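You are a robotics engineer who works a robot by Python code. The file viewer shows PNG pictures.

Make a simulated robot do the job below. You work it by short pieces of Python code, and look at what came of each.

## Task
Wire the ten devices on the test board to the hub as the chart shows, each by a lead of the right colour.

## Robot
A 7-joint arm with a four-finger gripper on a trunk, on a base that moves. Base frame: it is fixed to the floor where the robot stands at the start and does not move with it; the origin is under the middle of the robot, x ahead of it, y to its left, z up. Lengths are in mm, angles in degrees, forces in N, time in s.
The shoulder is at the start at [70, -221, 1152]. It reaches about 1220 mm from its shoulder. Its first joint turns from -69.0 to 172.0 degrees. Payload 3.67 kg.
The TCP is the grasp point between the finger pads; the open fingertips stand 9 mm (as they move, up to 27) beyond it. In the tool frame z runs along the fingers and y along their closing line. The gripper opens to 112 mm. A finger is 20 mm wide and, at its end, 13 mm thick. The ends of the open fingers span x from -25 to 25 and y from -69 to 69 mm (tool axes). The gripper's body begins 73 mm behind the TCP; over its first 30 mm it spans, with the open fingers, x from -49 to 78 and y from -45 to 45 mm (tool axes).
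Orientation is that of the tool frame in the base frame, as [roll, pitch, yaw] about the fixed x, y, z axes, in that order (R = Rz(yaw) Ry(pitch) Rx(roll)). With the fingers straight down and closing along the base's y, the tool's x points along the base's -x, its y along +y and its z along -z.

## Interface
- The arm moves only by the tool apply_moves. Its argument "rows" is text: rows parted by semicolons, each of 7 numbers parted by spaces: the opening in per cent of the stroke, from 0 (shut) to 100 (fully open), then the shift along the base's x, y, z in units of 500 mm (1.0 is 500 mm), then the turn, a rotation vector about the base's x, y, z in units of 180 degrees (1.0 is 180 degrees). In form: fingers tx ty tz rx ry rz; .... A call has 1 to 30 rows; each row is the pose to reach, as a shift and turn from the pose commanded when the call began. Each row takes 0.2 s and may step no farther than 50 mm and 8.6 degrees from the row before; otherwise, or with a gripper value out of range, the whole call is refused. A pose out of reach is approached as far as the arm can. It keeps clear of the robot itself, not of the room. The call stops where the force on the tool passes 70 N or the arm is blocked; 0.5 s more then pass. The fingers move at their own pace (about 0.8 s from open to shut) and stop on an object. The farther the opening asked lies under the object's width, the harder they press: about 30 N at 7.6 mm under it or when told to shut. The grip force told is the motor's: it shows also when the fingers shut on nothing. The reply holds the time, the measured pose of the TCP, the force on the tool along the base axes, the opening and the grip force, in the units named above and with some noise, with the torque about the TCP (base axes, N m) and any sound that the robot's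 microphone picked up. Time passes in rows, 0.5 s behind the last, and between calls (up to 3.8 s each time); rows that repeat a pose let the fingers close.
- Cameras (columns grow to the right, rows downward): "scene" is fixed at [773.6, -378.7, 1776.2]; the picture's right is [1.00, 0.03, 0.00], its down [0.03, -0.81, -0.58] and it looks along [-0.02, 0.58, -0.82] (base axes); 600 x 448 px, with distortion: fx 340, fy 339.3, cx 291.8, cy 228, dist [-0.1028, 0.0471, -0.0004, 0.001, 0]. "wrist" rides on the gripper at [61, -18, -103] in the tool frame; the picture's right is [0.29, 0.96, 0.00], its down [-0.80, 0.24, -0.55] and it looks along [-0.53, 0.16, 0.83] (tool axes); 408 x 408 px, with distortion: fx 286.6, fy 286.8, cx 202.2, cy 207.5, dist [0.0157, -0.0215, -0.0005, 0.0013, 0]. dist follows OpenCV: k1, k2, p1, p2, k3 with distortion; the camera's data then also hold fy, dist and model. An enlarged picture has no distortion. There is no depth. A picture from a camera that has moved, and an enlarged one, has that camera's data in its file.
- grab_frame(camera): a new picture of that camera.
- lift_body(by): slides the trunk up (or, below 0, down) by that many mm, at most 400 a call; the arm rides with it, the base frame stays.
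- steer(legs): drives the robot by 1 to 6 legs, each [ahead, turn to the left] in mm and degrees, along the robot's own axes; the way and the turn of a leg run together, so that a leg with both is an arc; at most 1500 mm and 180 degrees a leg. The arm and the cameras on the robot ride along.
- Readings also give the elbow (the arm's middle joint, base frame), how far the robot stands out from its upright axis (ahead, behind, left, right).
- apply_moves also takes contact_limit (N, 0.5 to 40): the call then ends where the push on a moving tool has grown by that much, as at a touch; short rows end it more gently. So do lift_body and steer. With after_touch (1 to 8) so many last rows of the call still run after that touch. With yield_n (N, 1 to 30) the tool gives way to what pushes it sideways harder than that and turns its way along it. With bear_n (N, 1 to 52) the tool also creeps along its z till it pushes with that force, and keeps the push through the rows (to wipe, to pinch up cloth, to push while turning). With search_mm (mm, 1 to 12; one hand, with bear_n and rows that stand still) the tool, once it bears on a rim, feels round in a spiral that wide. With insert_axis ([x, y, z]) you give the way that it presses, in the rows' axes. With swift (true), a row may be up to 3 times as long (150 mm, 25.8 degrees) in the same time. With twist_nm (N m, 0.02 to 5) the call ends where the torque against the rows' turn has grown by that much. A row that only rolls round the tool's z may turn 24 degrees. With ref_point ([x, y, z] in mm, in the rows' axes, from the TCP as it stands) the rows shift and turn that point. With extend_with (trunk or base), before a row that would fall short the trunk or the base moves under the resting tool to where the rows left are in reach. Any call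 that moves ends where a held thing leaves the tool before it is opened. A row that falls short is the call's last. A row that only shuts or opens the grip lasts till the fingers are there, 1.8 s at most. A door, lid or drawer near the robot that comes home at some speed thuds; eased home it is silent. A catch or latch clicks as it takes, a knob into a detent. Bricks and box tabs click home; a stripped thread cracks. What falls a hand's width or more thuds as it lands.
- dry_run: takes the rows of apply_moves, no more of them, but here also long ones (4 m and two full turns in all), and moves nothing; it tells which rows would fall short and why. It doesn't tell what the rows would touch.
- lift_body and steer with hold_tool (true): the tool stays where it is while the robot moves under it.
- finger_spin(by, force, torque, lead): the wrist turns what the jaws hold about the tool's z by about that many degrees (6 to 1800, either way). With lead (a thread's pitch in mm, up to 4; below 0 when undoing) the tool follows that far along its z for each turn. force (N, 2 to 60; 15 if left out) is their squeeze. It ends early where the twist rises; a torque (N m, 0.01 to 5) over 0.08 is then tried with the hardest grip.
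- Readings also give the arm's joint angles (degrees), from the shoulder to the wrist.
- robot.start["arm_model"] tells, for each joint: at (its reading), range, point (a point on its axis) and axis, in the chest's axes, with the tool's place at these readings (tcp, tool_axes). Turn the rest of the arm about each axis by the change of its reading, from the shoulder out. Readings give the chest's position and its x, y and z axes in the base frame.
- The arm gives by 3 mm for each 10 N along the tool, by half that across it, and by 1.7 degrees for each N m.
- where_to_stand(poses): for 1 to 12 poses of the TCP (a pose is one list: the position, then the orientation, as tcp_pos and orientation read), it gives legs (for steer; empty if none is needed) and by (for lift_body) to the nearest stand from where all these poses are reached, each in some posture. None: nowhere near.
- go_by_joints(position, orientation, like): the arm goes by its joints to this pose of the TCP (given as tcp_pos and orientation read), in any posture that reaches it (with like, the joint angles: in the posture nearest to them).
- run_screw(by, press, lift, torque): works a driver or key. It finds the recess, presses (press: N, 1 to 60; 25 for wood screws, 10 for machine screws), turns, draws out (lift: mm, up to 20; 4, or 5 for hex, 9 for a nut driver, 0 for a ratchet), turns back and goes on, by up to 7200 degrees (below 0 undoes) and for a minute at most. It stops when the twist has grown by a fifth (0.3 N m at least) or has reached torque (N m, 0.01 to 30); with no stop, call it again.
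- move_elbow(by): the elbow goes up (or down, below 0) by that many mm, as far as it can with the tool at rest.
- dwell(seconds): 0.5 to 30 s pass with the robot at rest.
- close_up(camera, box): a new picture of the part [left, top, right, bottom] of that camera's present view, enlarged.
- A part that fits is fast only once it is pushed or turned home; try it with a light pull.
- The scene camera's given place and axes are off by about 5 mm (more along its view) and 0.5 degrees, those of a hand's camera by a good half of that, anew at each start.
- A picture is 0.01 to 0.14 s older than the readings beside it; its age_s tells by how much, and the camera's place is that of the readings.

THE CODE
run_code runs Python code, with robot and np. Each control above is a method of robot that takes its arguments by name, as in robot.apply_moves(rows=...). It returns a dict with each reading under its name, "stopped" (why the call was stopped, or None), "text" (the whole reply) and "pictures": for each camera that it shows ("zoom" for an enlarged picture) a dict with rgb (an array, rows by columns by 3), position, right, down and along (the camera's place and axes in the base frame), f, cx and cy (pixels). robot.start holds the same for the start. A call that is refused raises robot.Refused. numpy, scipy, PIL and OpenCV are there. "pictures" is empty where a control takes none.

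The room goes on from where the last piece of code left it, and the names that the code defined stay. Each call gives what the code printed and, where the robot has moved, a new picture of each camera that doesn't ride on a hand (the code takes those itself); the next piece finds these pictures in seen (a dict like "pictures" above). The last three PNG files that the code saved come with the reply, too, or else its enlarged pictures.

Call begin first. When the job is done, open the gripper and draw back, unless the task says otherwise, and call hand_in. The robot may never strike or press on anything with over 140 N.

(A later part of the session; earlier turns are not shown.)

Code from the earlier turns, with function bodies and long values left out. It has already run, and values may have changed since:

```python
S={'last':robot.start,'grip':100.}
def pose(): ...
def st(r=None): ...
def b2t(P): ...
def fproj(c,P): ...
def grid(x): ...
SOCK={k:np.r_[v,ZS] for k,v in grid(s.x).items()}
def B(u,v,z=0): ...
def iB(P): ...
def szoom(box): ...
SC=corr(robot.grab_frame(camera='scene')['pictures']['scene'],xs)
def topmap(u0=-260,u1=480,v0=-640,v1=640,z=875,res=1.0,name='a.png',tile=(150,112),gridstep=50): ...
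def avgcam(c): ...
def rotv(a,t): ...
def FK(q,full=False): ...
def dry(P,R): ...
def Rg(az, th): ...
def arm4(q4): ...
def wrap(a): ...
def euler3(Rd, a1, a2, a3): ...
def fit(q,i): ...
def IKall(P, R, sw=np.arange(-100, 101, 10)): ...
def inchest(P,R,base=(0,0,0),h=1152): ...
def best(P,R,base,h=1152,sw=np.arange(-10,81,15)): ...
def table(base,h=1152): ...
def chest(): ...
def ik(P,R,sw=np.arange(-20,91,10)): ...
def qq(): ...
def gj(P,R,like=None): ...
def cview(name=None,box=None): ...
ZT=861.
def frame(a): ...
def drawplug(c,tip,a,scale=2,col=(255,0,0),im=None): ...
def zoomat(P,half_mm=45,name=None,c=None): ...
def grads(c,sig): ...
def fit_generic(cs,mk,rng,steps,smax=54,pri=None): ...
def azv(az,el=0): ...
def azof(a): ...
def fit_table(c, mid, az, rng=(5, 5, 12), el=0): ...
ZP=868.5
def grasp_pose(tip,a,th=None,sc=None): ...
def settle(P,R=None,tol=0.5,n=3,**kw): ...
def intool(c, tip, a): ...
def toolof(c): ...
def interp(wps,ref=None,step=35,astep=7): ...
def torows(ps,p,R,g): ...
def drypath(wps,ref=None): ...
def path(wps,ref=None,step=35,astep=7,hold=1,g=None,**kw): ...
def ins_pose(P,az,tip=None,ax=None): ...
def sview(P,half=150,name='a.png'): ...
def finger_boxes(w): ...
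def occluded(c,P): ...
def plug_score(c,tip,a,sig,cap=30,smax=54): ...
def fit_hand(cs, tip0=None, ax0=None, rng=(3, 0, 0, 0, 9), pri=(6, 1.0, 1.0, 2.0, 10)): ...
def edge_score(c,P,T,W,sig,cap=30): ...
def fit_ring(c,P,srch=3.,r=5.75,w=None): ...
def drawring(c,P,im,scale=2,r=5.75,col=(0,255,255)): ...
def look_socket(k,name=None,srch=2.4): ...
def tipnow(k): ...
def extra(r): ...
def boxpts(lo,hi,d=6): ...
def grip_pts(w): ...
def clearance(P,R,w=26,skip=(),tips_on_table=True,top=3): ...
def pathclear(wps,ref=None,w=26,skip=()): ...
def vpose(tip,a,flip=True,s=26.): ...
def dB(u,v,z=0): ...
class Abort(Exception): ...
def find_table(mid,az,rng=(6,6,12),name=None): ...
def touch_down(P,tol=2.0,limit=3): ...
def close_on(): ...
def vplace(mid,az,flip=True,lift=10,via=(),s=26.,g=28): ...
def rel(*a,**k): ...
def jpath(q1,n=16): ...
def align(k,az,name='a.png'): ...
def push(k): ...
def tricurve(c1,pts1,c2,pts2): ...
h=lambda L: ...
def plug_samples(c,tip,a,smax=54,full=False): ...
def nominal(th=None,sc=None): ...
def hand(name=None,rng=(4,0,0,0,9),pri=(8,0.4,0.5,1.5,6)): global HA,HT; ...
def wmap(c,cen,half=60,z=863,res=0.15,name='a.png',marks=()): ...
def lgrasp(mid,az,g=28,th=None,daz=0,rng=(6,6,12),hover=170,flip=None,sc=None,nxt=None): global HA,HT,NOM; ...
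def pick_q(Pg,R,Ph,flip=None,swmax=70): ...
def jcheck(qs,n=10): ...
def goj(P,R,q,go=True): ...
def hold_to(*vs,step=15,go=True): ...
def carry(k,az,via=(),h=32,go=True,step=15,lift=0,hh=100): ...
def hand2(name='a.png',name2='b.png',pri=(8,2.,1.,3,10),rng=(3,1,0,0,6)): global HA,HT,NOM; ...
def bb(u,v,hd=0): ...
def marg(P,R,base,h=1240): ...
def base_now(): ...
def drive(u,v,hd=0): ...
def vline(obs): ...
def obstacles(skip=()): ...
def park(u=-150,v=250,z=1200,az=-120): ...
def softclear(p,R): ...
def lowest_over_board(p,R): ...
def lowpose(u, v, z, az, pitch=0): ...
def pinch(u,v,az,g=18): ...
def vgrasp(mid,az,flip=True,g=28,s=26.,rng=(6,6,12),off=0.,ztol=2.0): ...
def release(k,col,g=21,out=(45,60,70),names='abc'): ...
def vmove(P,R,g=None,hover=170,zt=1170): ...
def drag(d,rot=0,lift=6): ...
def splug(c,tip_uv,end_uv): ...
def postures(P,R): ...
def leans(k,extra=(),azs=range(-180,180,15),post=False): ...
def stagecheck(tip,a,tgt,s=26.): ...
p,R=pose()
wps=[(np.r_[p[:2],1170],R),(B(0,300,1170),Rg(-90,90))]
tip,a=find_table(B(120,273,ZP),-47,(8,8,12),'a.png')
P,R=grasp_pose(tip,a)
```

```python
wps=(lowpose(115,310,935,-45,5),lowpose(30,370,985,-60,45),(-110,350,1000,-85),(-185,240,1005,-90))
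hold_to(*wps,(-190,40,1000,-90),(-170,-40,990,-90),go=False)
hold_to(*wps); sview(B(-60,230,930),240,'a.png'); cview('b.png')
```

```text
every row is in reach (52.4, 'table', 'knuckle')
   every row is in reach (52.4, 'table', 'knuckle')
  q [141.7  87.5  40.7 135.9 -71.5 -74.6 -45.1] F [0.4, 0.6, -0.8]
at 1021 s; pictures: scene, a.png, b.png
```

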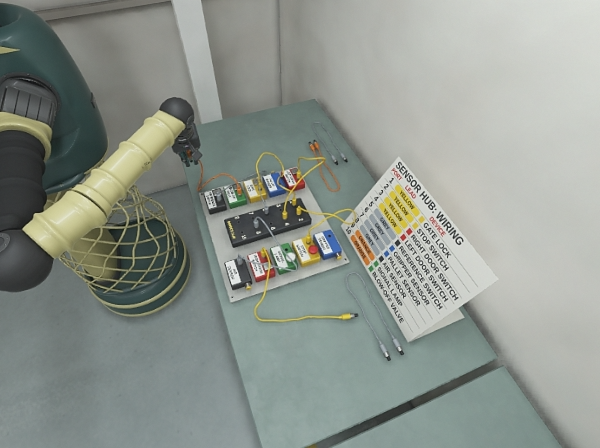

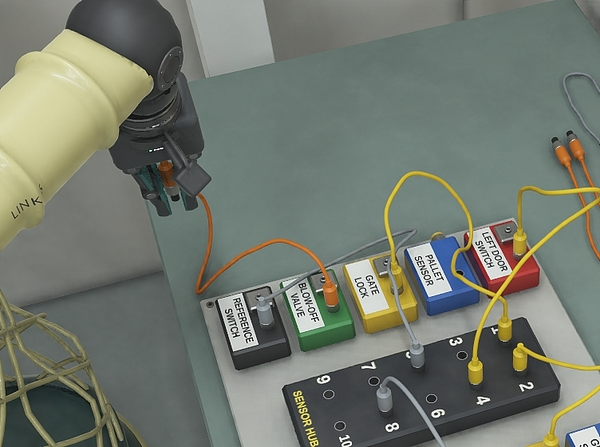

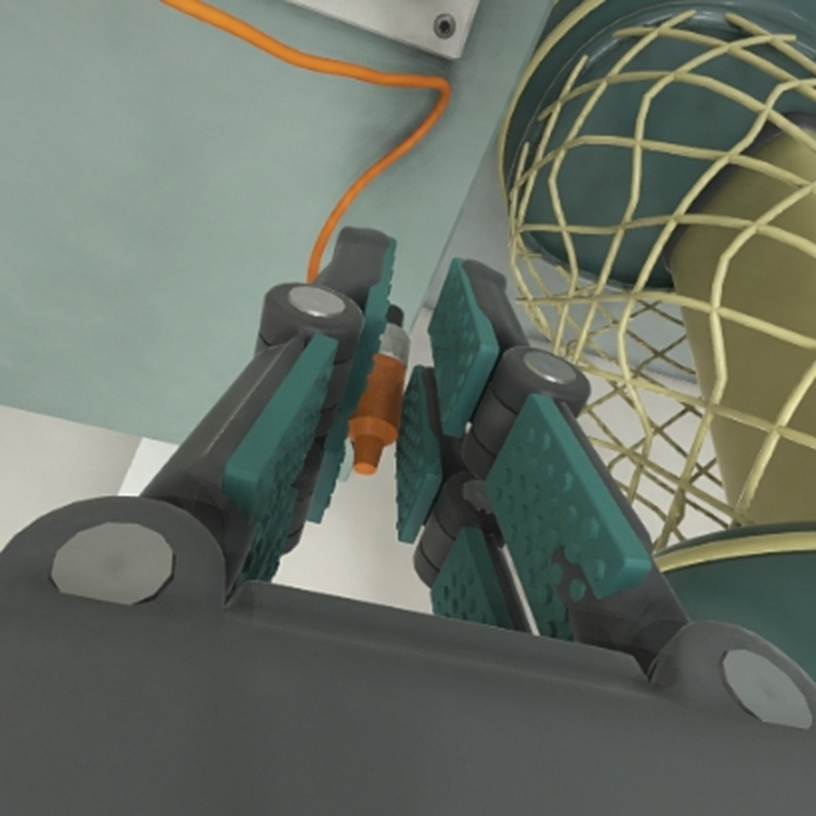

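```python
hold_to((-190,40,995,-90),(-170,-35,985,-90)); sview(B(-100,80,930),200,'c.png')
carry('10',-90,hh=70); align('10',-90); cview('b.png')
```

```text
every row is in reach (71.3, 'plugtop ref', 'tip')
  q [142.1 104.9  48.7 111.9 -75.9 -99.  -75.4] F [0.3, 0.9, -0.4]
   every row is in reach | path (24.9, 'plugtop 8', 'tip') | final [(5.9, 'hub', 'tip'), (10.2, 'plugtop 8', 'knuckle'), (14.5, 'plug 8', 'tip'), (37.8, 'plate', 'tip')]
  q [138.5  93.4  38.3 104.9 -71.9 -83.2 -79.5] F [0.1, 0.8, 0.3]
  in hand [-5.45 -0.12 54.75] pitch 22.6 yaw -0.8 score 0.38 [-0.47  0.07  0.11  0.85  0.6 ]
  ring [-0.99  1.47] s 0.74 vis 0.58 tip [ 0.75  0.54 23.22]
  ring [ 0.36 -0.3 ] s 0.75 vis 0.48 tip [-0.65  0.59 12.39]
  ring [-0.55  1.06] s 0.61 vis 0.47 tip [ 0.06 -0.08  6.59]
at 1032 s; pictures: scene, c.png, a.png, b.png
```

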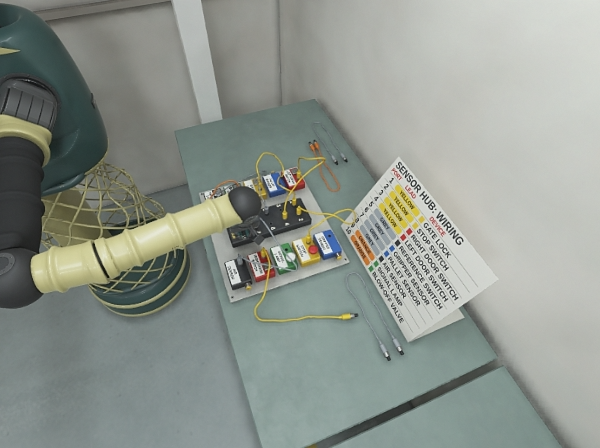

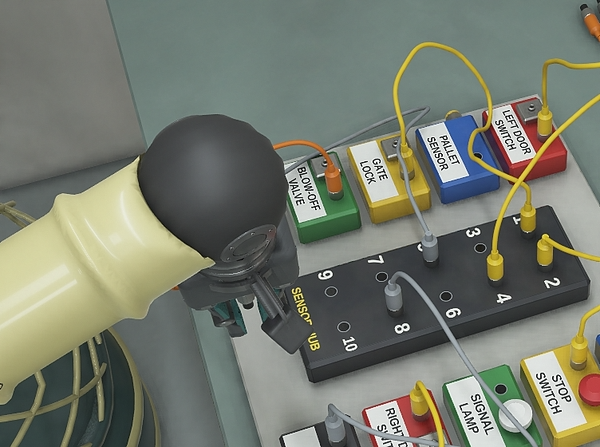

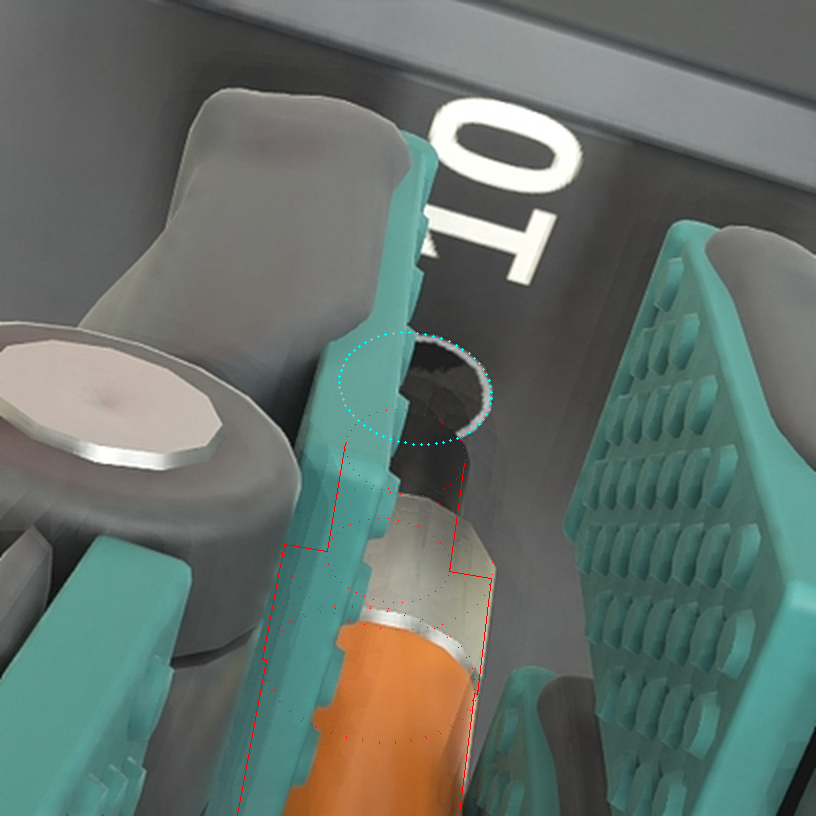

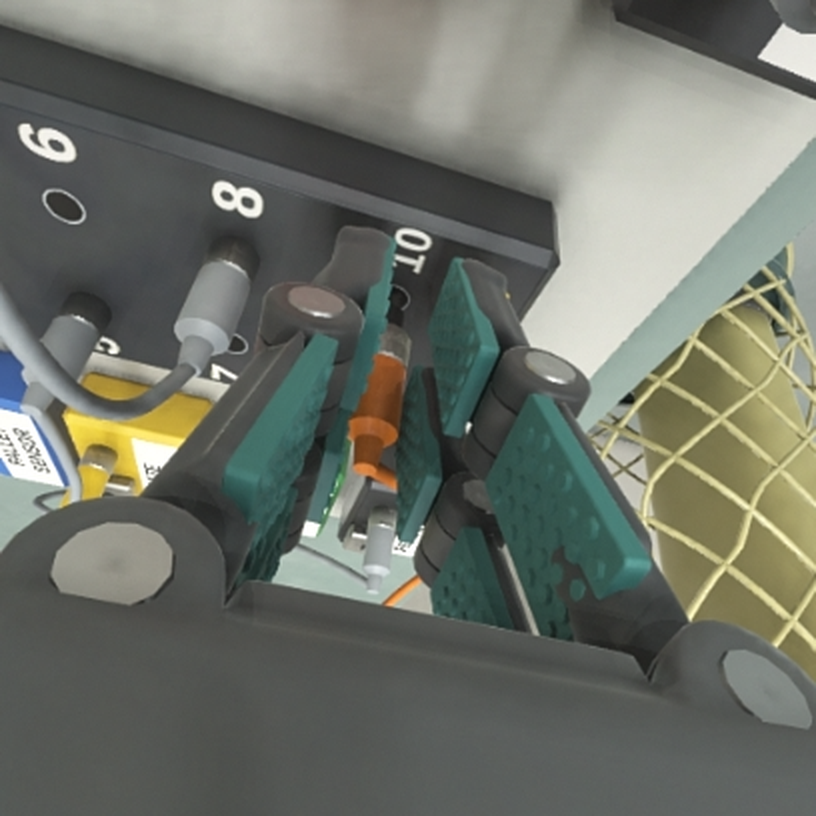

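```python
push('10'); release('10','orange',names=None); cview('b.png'); st()
p,R=pose()
wps=[(np.r_[p[:2],1170],R),(B(-50,200,1180),Rg(-90,90)),(B(200,330,1170),Rg(-90,90))]
print(drypath(wps),pathclear(wps,None,35)); path(wps,g=60); print(qq())
cview('c.png'); topmap(-330,440,-250,560,868,1.0,'top.png')
```

```text
first contact [ 0.08 -1.04 -4.76] [-1.6, 0.4, -0.1]
   push [ 0.13 -1.02 -4.86] [-1.72, -1.57, 3.64]
   push [ 0.17  0.23 -7.47] [-2.19, -1.9, 8.57]
   push [ 0.43  0.21 -7.02] [-2.72, -2.35, 11.18]
   ['heard: snap']
   push [  1.23   0.58 -11.32] [-0.28, 0.65, 8.74]
   push [ -0.27   0.61 -11.98] [0.27, 0.94, 11.54]
   push [ -0.42   0.63 -11.98] [-0.2, 0.29, 18.55]
  pull [-1.53, 2.34, -5.78] rise 0.1
  out [0.6, -0.3, 0.2] ['1', '10', '2', '4', '5', '8', 'air', 'blow', 'gate', 'left', 'ref', 'right', 'stop']
t 1057.4 p [625.5, 171.2, 1107.6] o [179.2, 22.6, -67.5] F [0.6, -0.3, 0.2] T [0.0, 0.0, -0.01] w 23.8 gf 0.1 stop None
every row is in reach (143.6, 'plugtop right', 'tip')
[122.9  33.1  54.7  83.  -60.6 -79.6 -52.2]
at 1063 s; pictures: scene, b.png, c.png, top.png
```

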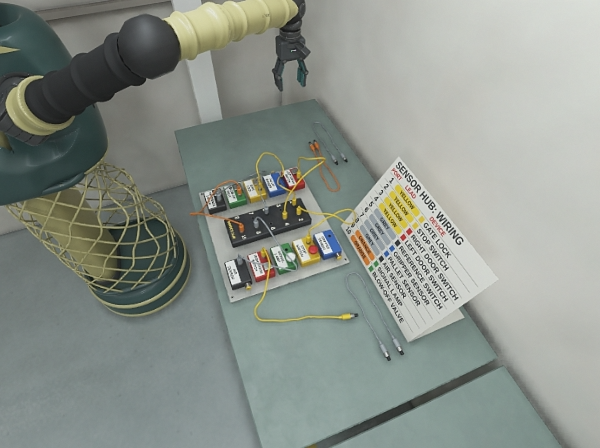

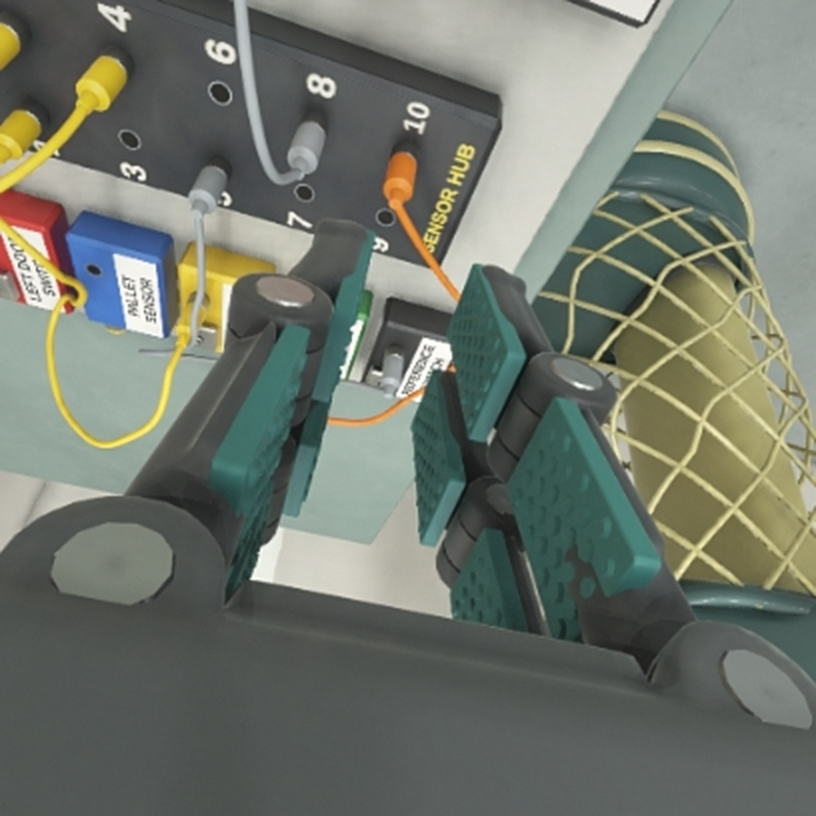

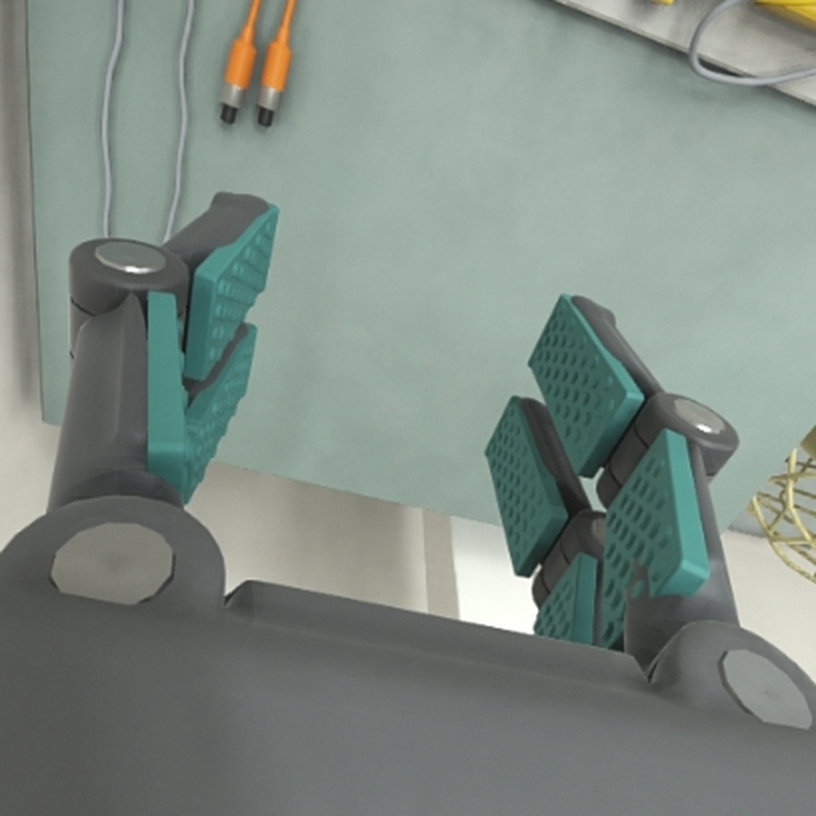

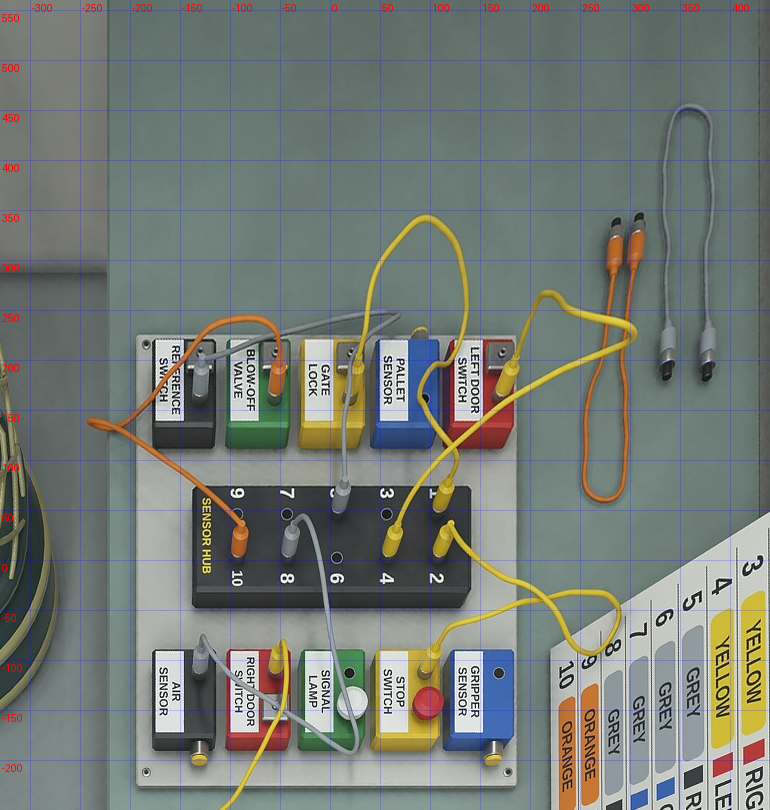

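```python
wps=[(B(275,210,1170),Rg(-90,90))]; print(drypath(wps),pathclear(wps,None,35)); path(wps,g=100)
c=cview('b.png'); wmap(c,(290,200),160,865,0.4,'a.png'); print(iB(SC['position']))
s=sview(B(200,100,980),200,'c.png')
```

```text
every row is in reach (112.0, 'wall', 'wrist')
[-168.44 -657.12 1776.54]
at 1065 s; pictures: scene, b.png, a.png, c.png
```

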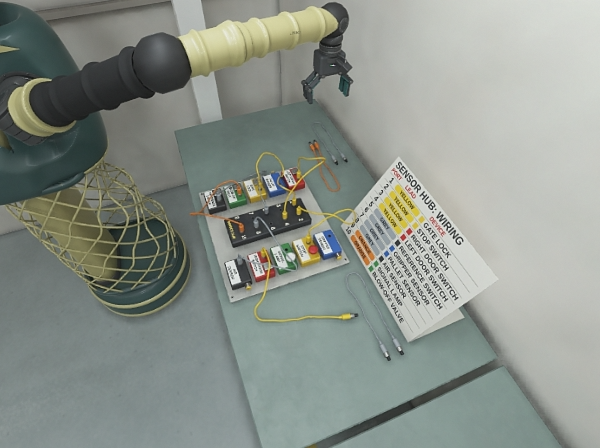

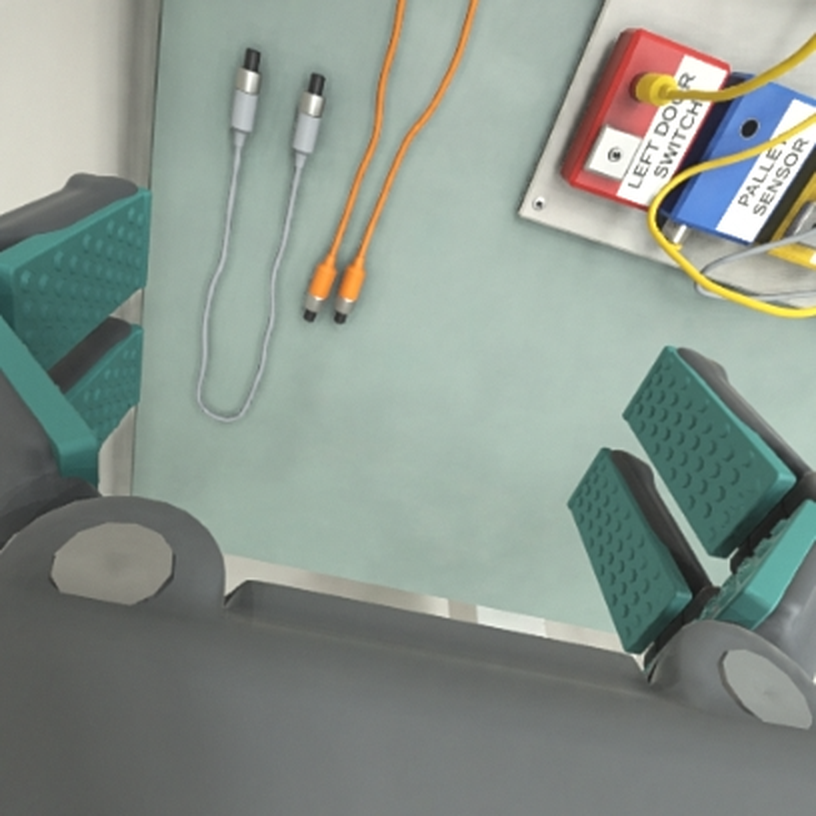

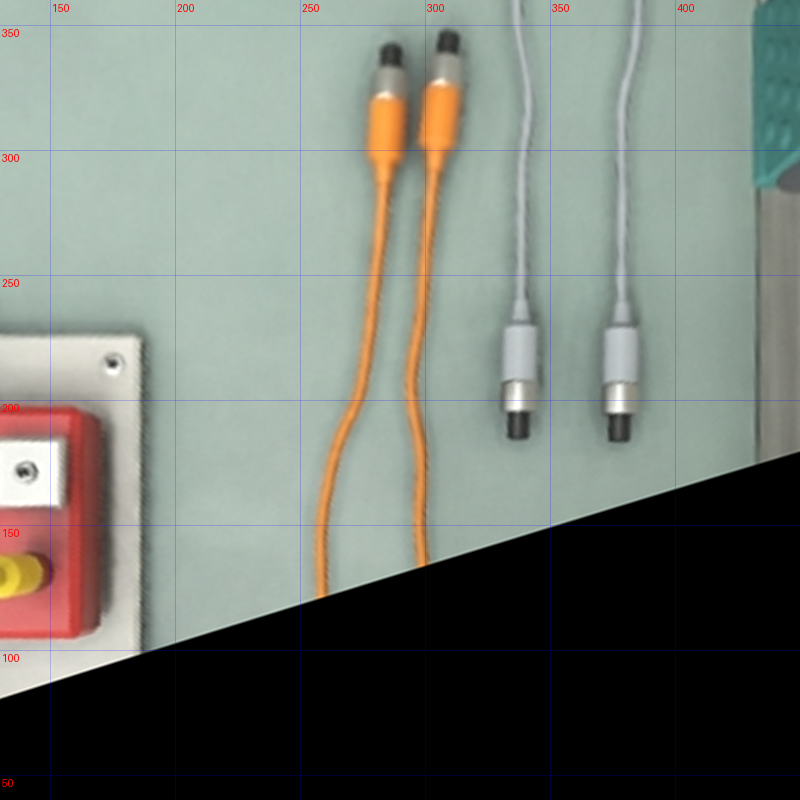

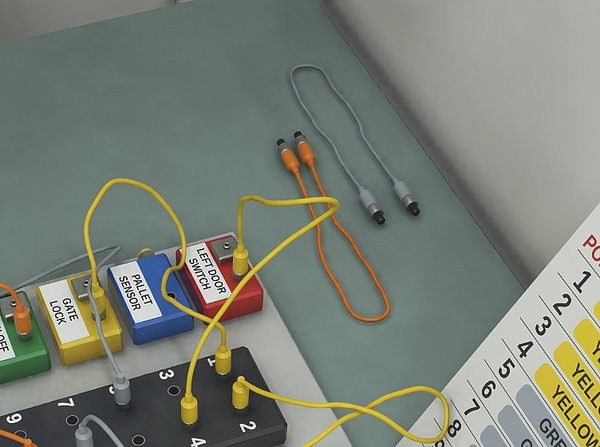

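```python
R=Rg(-90,90); P=B(278,145,ZT+26.5)
print(clearance(P,R,0),drypath([(B(278,165,1050),R),(P,R),(B(272,235,ZT+27),R)]))
path([(B(278,165,1050),R),(P+[0,0,45],R)],g=0,step=25,hold=3)
c=cview('b.png'); wmap(c,(278,140),60,863,0.15,'a.png'); print(iB(pose()[0]))
```

```text
[(34.5, 'table', 'knuckle'), (70.9, 'dev', 'prox'), (72.8, 'key', 'prox')] every row is in reach
[279.31 144.81 934.5 ]
at 1068 s; pictures: scene, b.png, a.png
```

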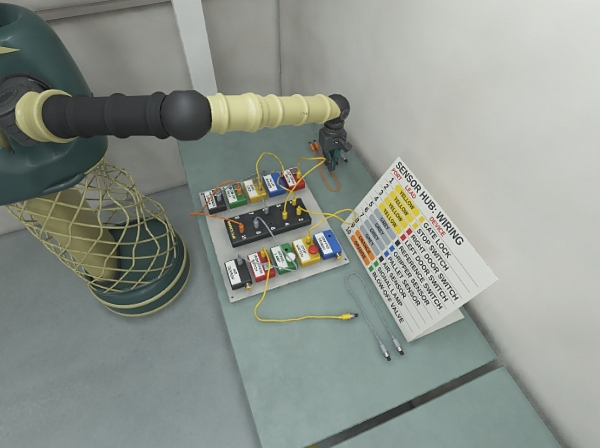

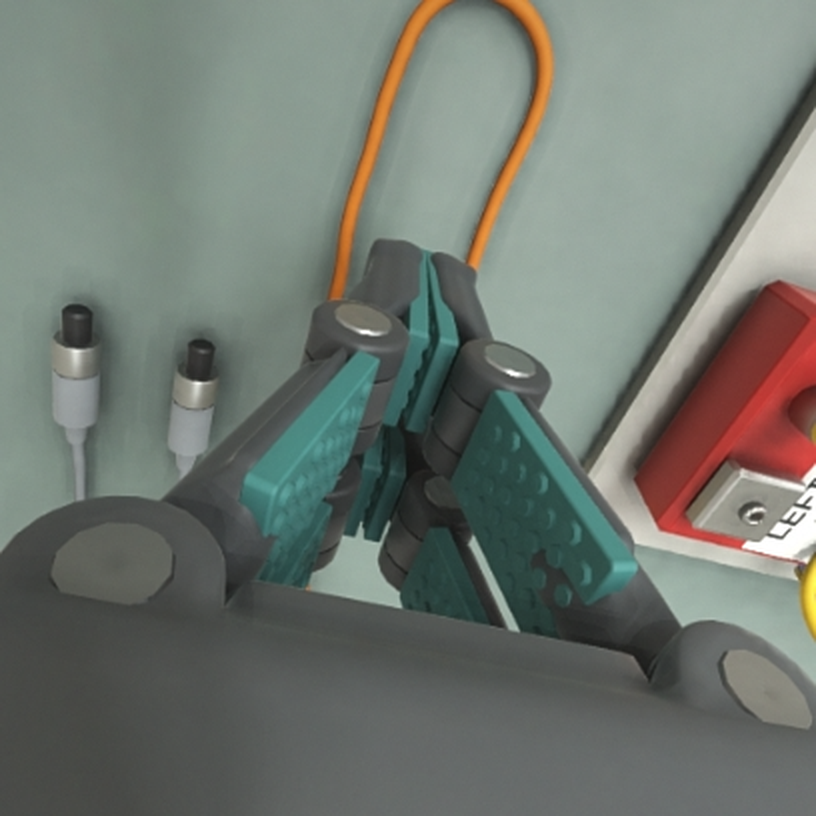

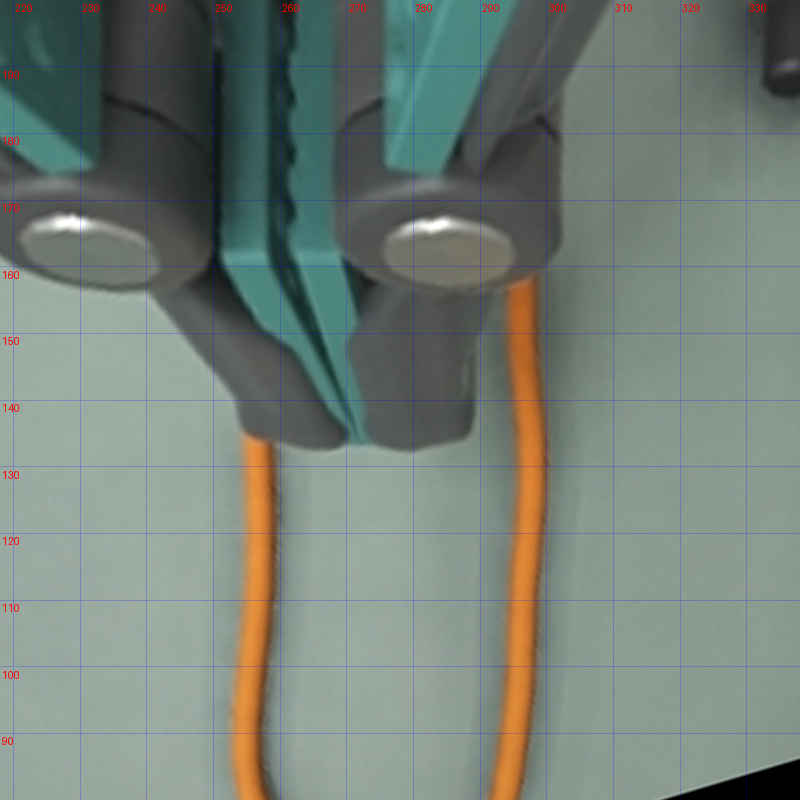

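```python
P=B(277,143,ZT+26.5); settle(P+[0,0,12],R,tol=1,n=2); touch_down(P,2.0); rel((0,0,1.6),hold=1)
r=rel(dB(0,90,0),step=4,contact_limit=3); print(r['stopped'],iB(pose()[0]))
for g in (8,16,24,30): rel(dB(-4.5,0,0),g=g,hold=2)
print(iB(pose()[0]),S['last']['force']); sview(B(285,250,870),110,'c.png')
rel(g=22,hold=2); rel((0,0,70),step=15,hold=1)
path([(B(275,270,1010),R)],g=100); c=cview('b.png'); wmap(c,(290,250),120,866,0.3,'a.png')
```

```text
touch [-0.87 -1.64 -1.8 ] True
None [276.36 231.84 887.8 ]
[258.62 231.69 887.8 ] [1.0, -0.6, 3.4]
at 1085 s; pictures: scene, c.png, b.png, a.png
```

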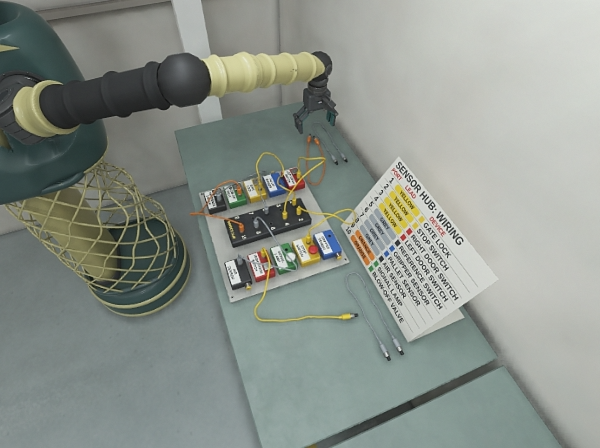

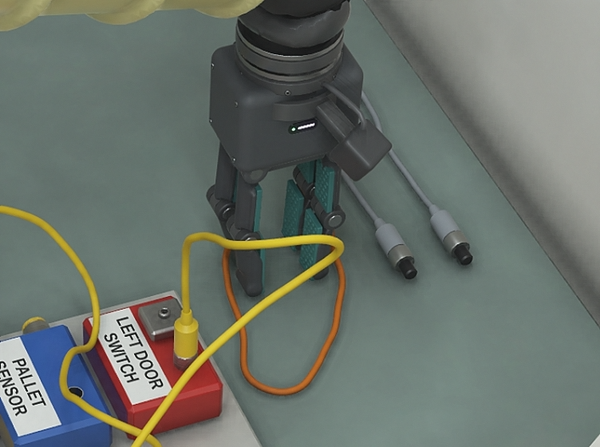

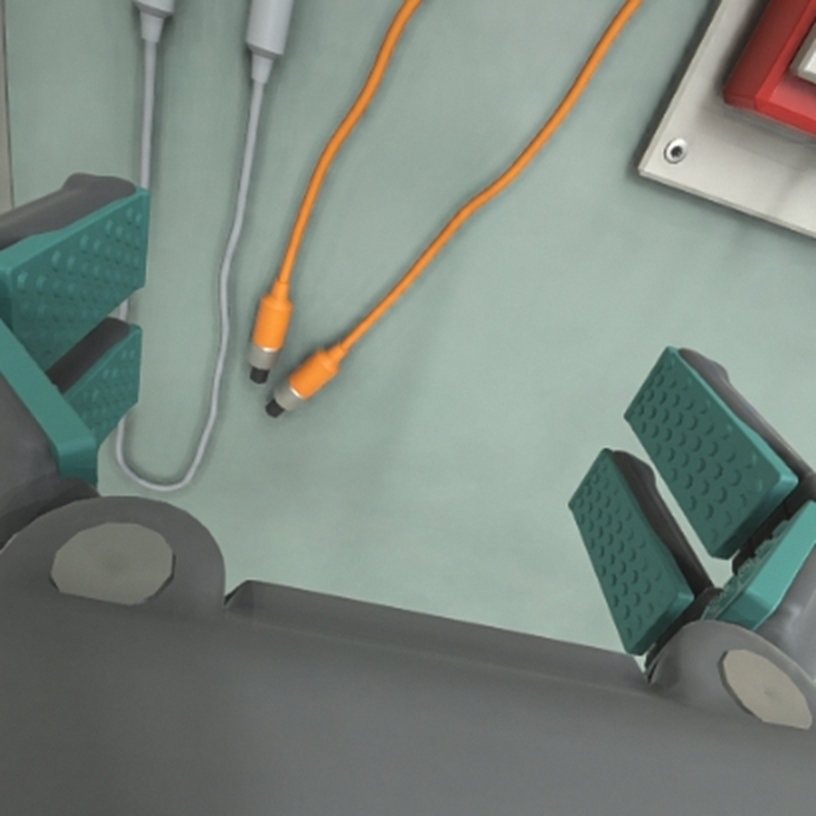

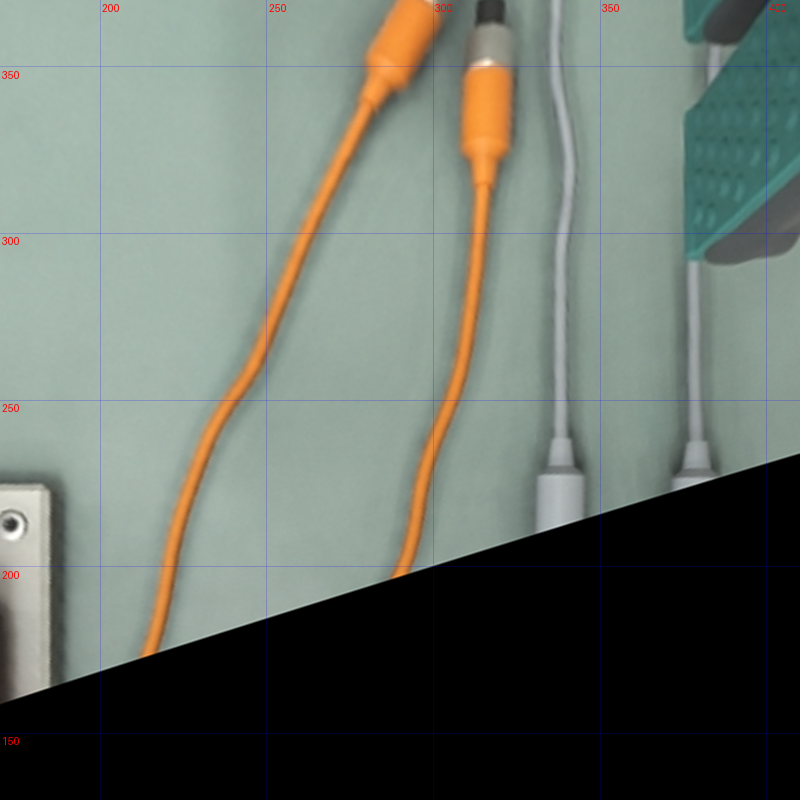

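```python
print(drypath([(B(267,312,ZT+60),Rg(-117,90)),(B(267,312,ZT+26),Rg(-117,90)),(B(170,380,ZT+30),Rg(-147,90))]))
path([(B(267,312,ZT+90),Rg(-117,90))],g=22,hold=2)
c=cview(); wmap(c,(270,320),50,863,0.15,'a.png')
```

```text
every row is in reach
at 1086 s; pictures: scene, a.png
```

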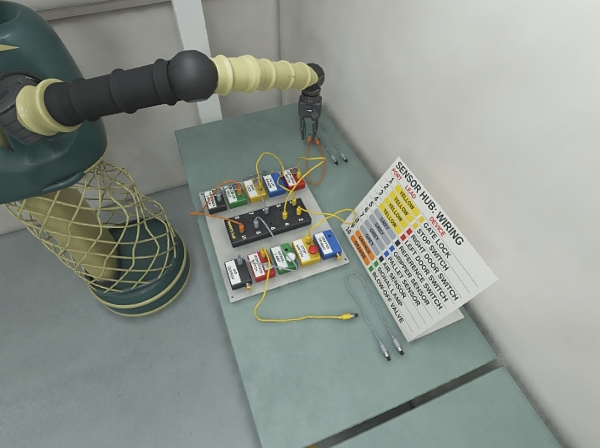

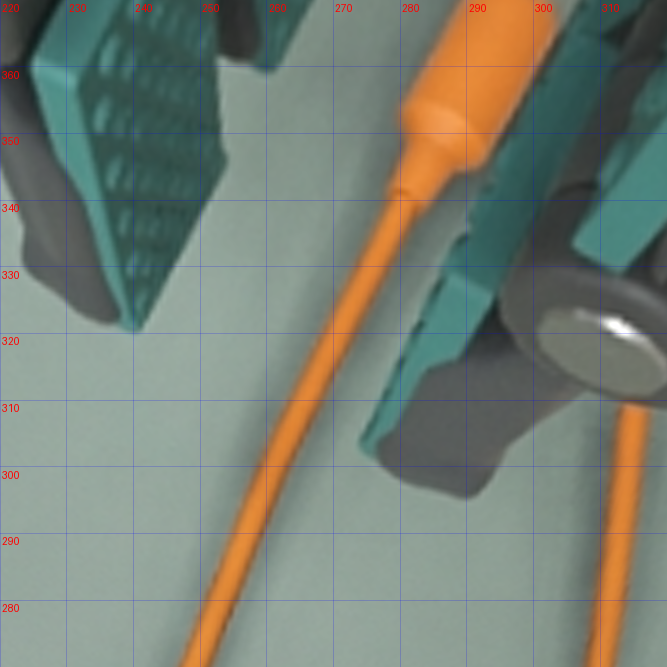

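```python
pinch(266,311,-117); drag(dB(-110,70,0),rot=-30)
path([(pose()[0]+[0,0,60],pose()[1])],g=80)
cview('b.png'); topmap(-130,440,50,620,868,0.8,'top.png')
```

```text
[(34.5, 'table', 'knuckle'), (92.6, 'plate', 'tip'), (102.3, 'key', 'cam')]
  touch [ 1.2   0.32 -0.1 ] True
  pinch 4.0
at 1105 s; pictures: scene, b.png, top.png
```

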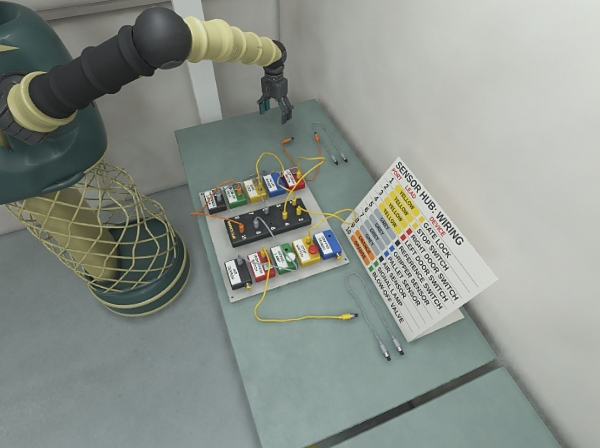

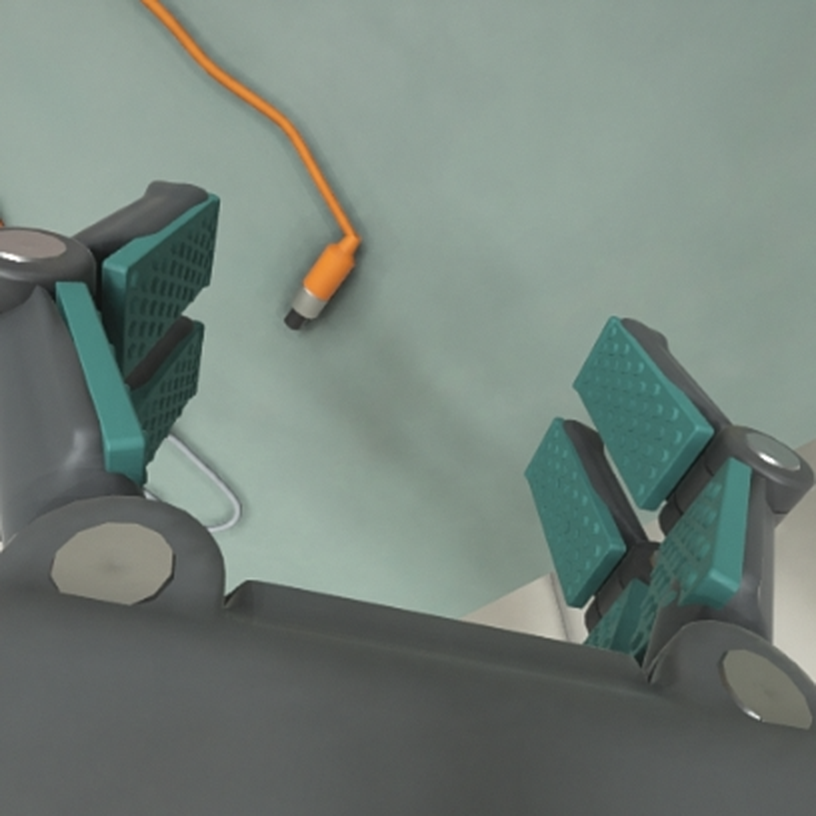

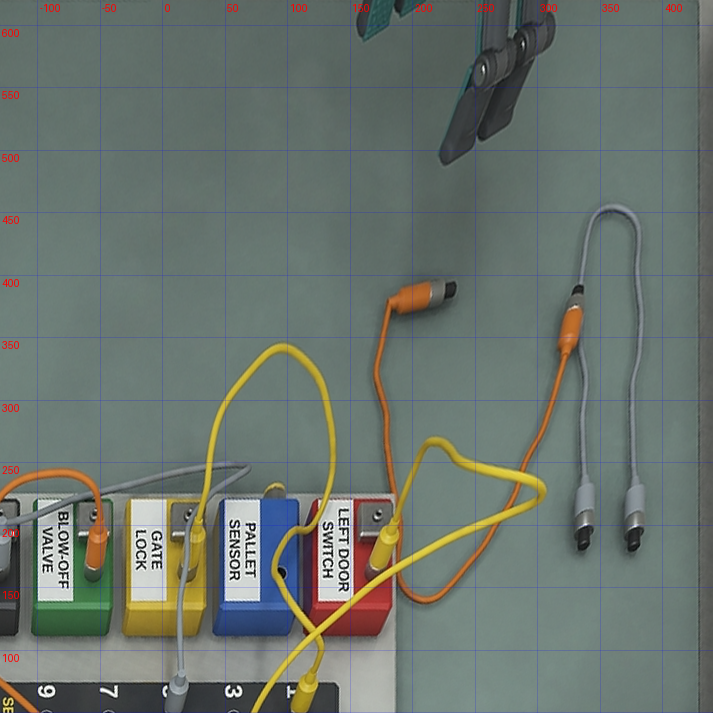

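```python
tip,a=find_table(B(210,384,ZP),11,(8,8,12),'a.png')
P,R=grasp_pose(tip,a); print(clearance(P,R,31),postures(P,R),[round(softclear(P+[0,0,h],R)) for h in (0,50,100,170)])
HT,HA=nominal()
for w in (lowpose(120,420,1200,10),lowpose(80,420,1480,10),lowpose(-80,100,1620,-10),lowpose(-40,-300,1600,-20),lowpose(40,-450,1420,-20),lowpose(-60,-430,1200,0,45),ins_pose(B(-30,-280,1050),45,HT,HA),ins_pose(SOCK['lamp'],90,HT,HA),ins_pose(SOCK['lamp'],70,HT,HA)):
    print(iB(w[0]).round(),postures(*w))
```

```text
plug [232.31 390.04] az 12.7 score 0.51 [-1.94  0.91  1.75]
[(12.0, 'table', 'knuckle'), (94.9, 'nose', 'body'), (97.9, 'plate', 'body')] [[], [(33, 50, [105, 36, 36, 111, -11, 52, 132])]] [55, 55, 57, 81]
[  71.  412. 1226.] [[(10, 50, [144, 39, 37, 134, -154, -51, -64])], [(10, 20, [157, 15, 16, 134, 10, 42, 154])]]
[  31.  412. 1506.] [[(20, 80, [137, 52, 82, 123, -112, -68, -110])], [(20, 80, [137, 52, 82, 123, 68, 68, 70])]]
[-128.  109. 1646.] [[], []]
[ -86. -283. 1626.] [[(7, -20, [162, 5, -73, 87, 84, -55, 98])], [(7, -20, [162, 5, -73, 87, -96, 55, -82])]]
[  -6. -433. 1446.] [[(20, -20, [150, 24, -67, 75, 95, -51, 86])], [(20, -20, [150, 24, -67, 75, -85, 51, -94])]]
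[ -76. -430. 1253.] [[(27, -20, [143, 33, -62, 63, 44, -68, 100])], [(27, -20, [143, 33, -62, 63, -136, 68, -80])]]
[ -12. -261. 1099.] [[(38, -20, [131, 19, -42, 78, -2, -55, 95])], [(25, 20, [144, 40, -16, 78, 133, 66, -59])]]
[  12. -106.  950.] [[(38, -10, [132, 15, -26, 101, -27, -21, 86])], [(36, 60, [134, 66, 23, 101, 82, 71, -60])]]
[  21. -108.  950.] [[(38, -10, [129, 16, -25, 95, -23, -32, 101])], [(37, 60, [127, 64, 29, 95, 88, 78, -45])]]
at 1105 s; pictures: a.png
```

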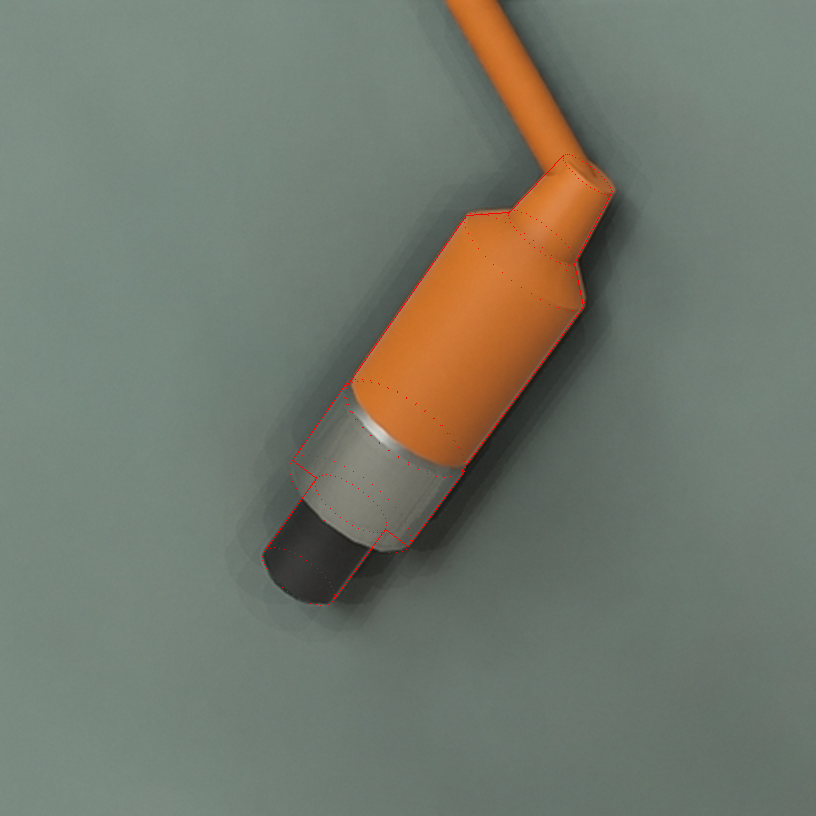

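```python
lgrasp(tip-a*25,azof(a),flip=True); st(); print(qq())
W1=[lowpose(240,410,1000,12),lowpose(260,410,1250,10),lowpose(230,400,1500,5)]
W2=[lowpose(130,350,1580,0),lowpose(40,150,1590,-15),lowpose(30,-200,1590,-30),lowpose(70,-450,1480,-30)]
W3=[lowpose(70,-470,1400,-30),lowpose(-40,-440,1250,-10,35),(-30,-290,1080,40),(12,-150,1030,85)]
hold_to(*W1,go=False); hold_to(*W1,*W2,go=False); hold_to(*W1,*W2,*W3,go=False)
```

```text
clear [(12.0, 'table', 'knuckle'), (94.9, 'nose', 'body'), (97.9, 'plate', 'body')]
  margin 30 swivel 40
  joint path: clear (165.7, 'table', 'knuckle') low over board 1152, trunk 808 (0, 0) [128.  31.  26. 118.  -0.  46. 137.]
  plug [231.39 388.26] az 12.5 score 0.53 [-1.29 -1.45 -0.2 ]
  touch [-0.07 -2.74 -0.71] True
  grip 14.7 29.9
  in hand [-4.81 -0.04 56.21] pitch 22.2 yaw -0.2 score 0.35 [ 1.11  0.33 -0.21  0.2   0.24]
t 1120.0 p [699.3, 710.8, 918.6] o [-179.7, -67.9, 35.5] F [-0.4, 1.2, -0.7] T [-0.02, 0.01, 0.02] w 14.7 gf 29.2 stop None
[110.7  33.1  30.7 112.6 -10.9  51.9 137.1]
   every row is in reach (63.3, 'table', 'knuckle')
   every row is in reach (63.3, 'table', 'knuckle')
   every row is in reach (63.3, 'table', 'knuckle')
at 1120 s; pictures: scene, a.png, b.png
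```

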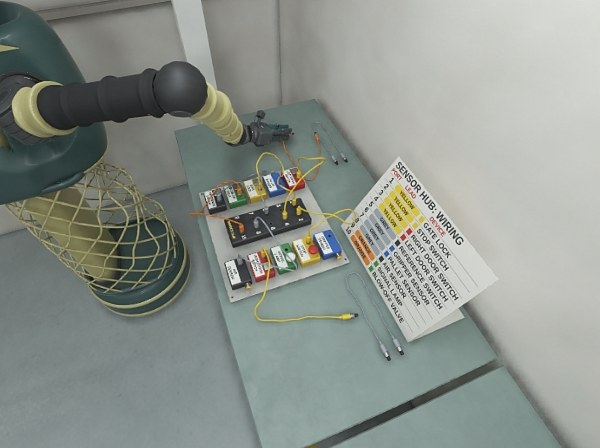

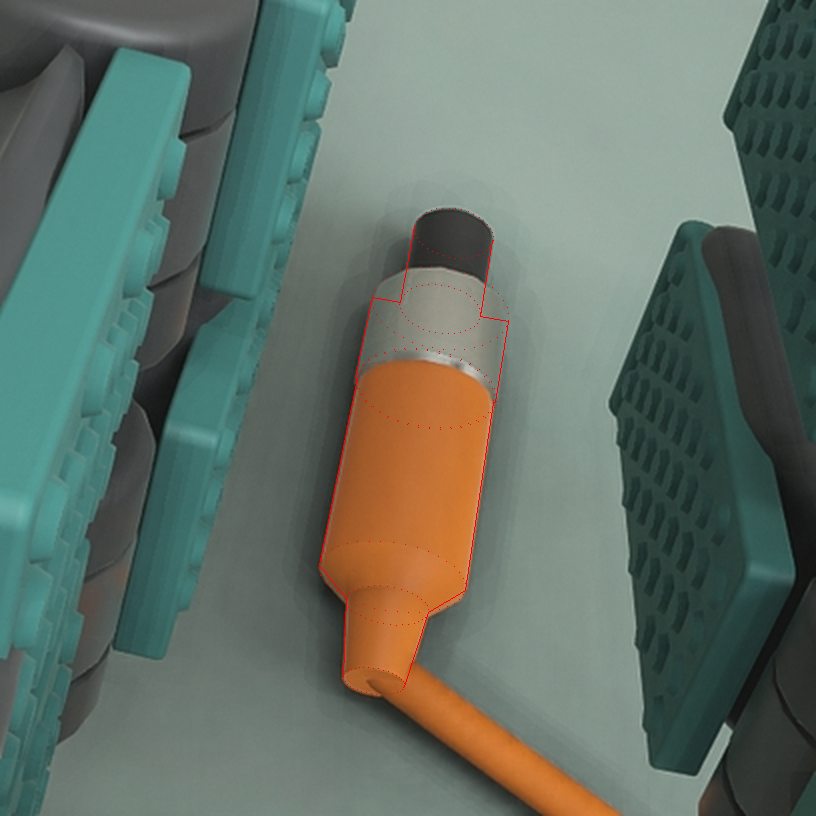

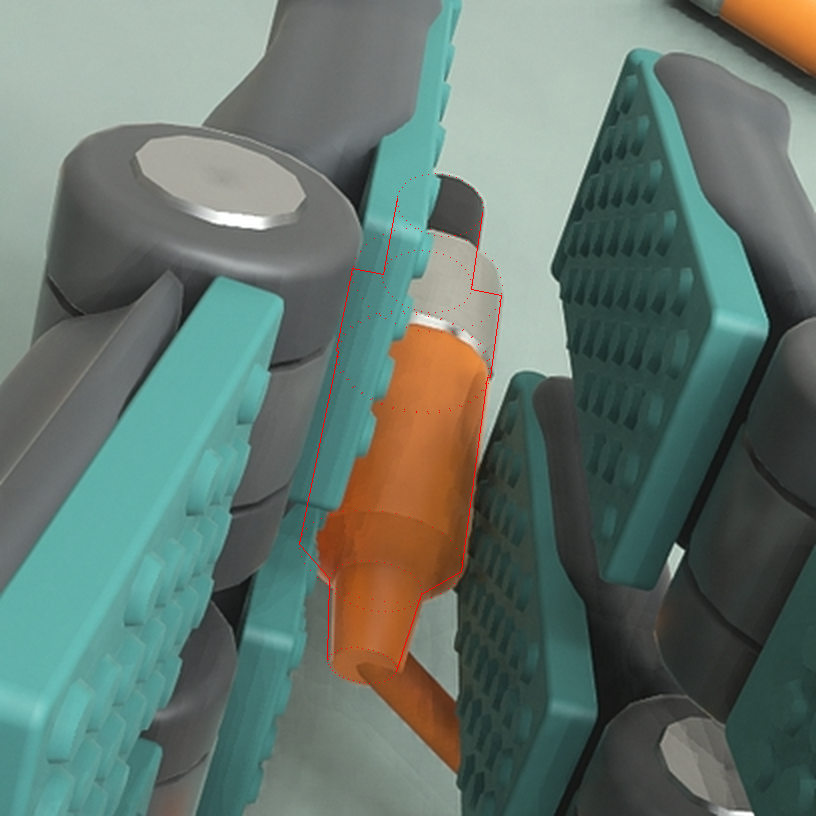

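```python
hold_to(*W1[:2],step=14); sview(B(250,350,1000),280,'a.png')
hold_to(W1[2],step=12); sview(B(200,380,1150),380,'b.png'); st()
```

```text
every row is in reach (63.3, 'table', 'knuckle')
  q [148.   25.1  26.4 114.2  27.   31.3 124.7] F [0.5, -0.2, 0.6]
   every row is in reach (189.9, 'wall', 'tip')
  q [169.7  13.5  18.9 104.5  85.5  16.3  84.1] F [-0.8, 0.6, -0.2]
t 1132.6 p [687.2, 728.4, 1524.8] o [-179.0, -67.9, 26.5] F [-0.8, 0.6, -0.2] T [0.01, 0.02, -0.01] w 14.7 gf 29.9 stop None
at 1133 s; pictures: scene, a.png, b.png
```

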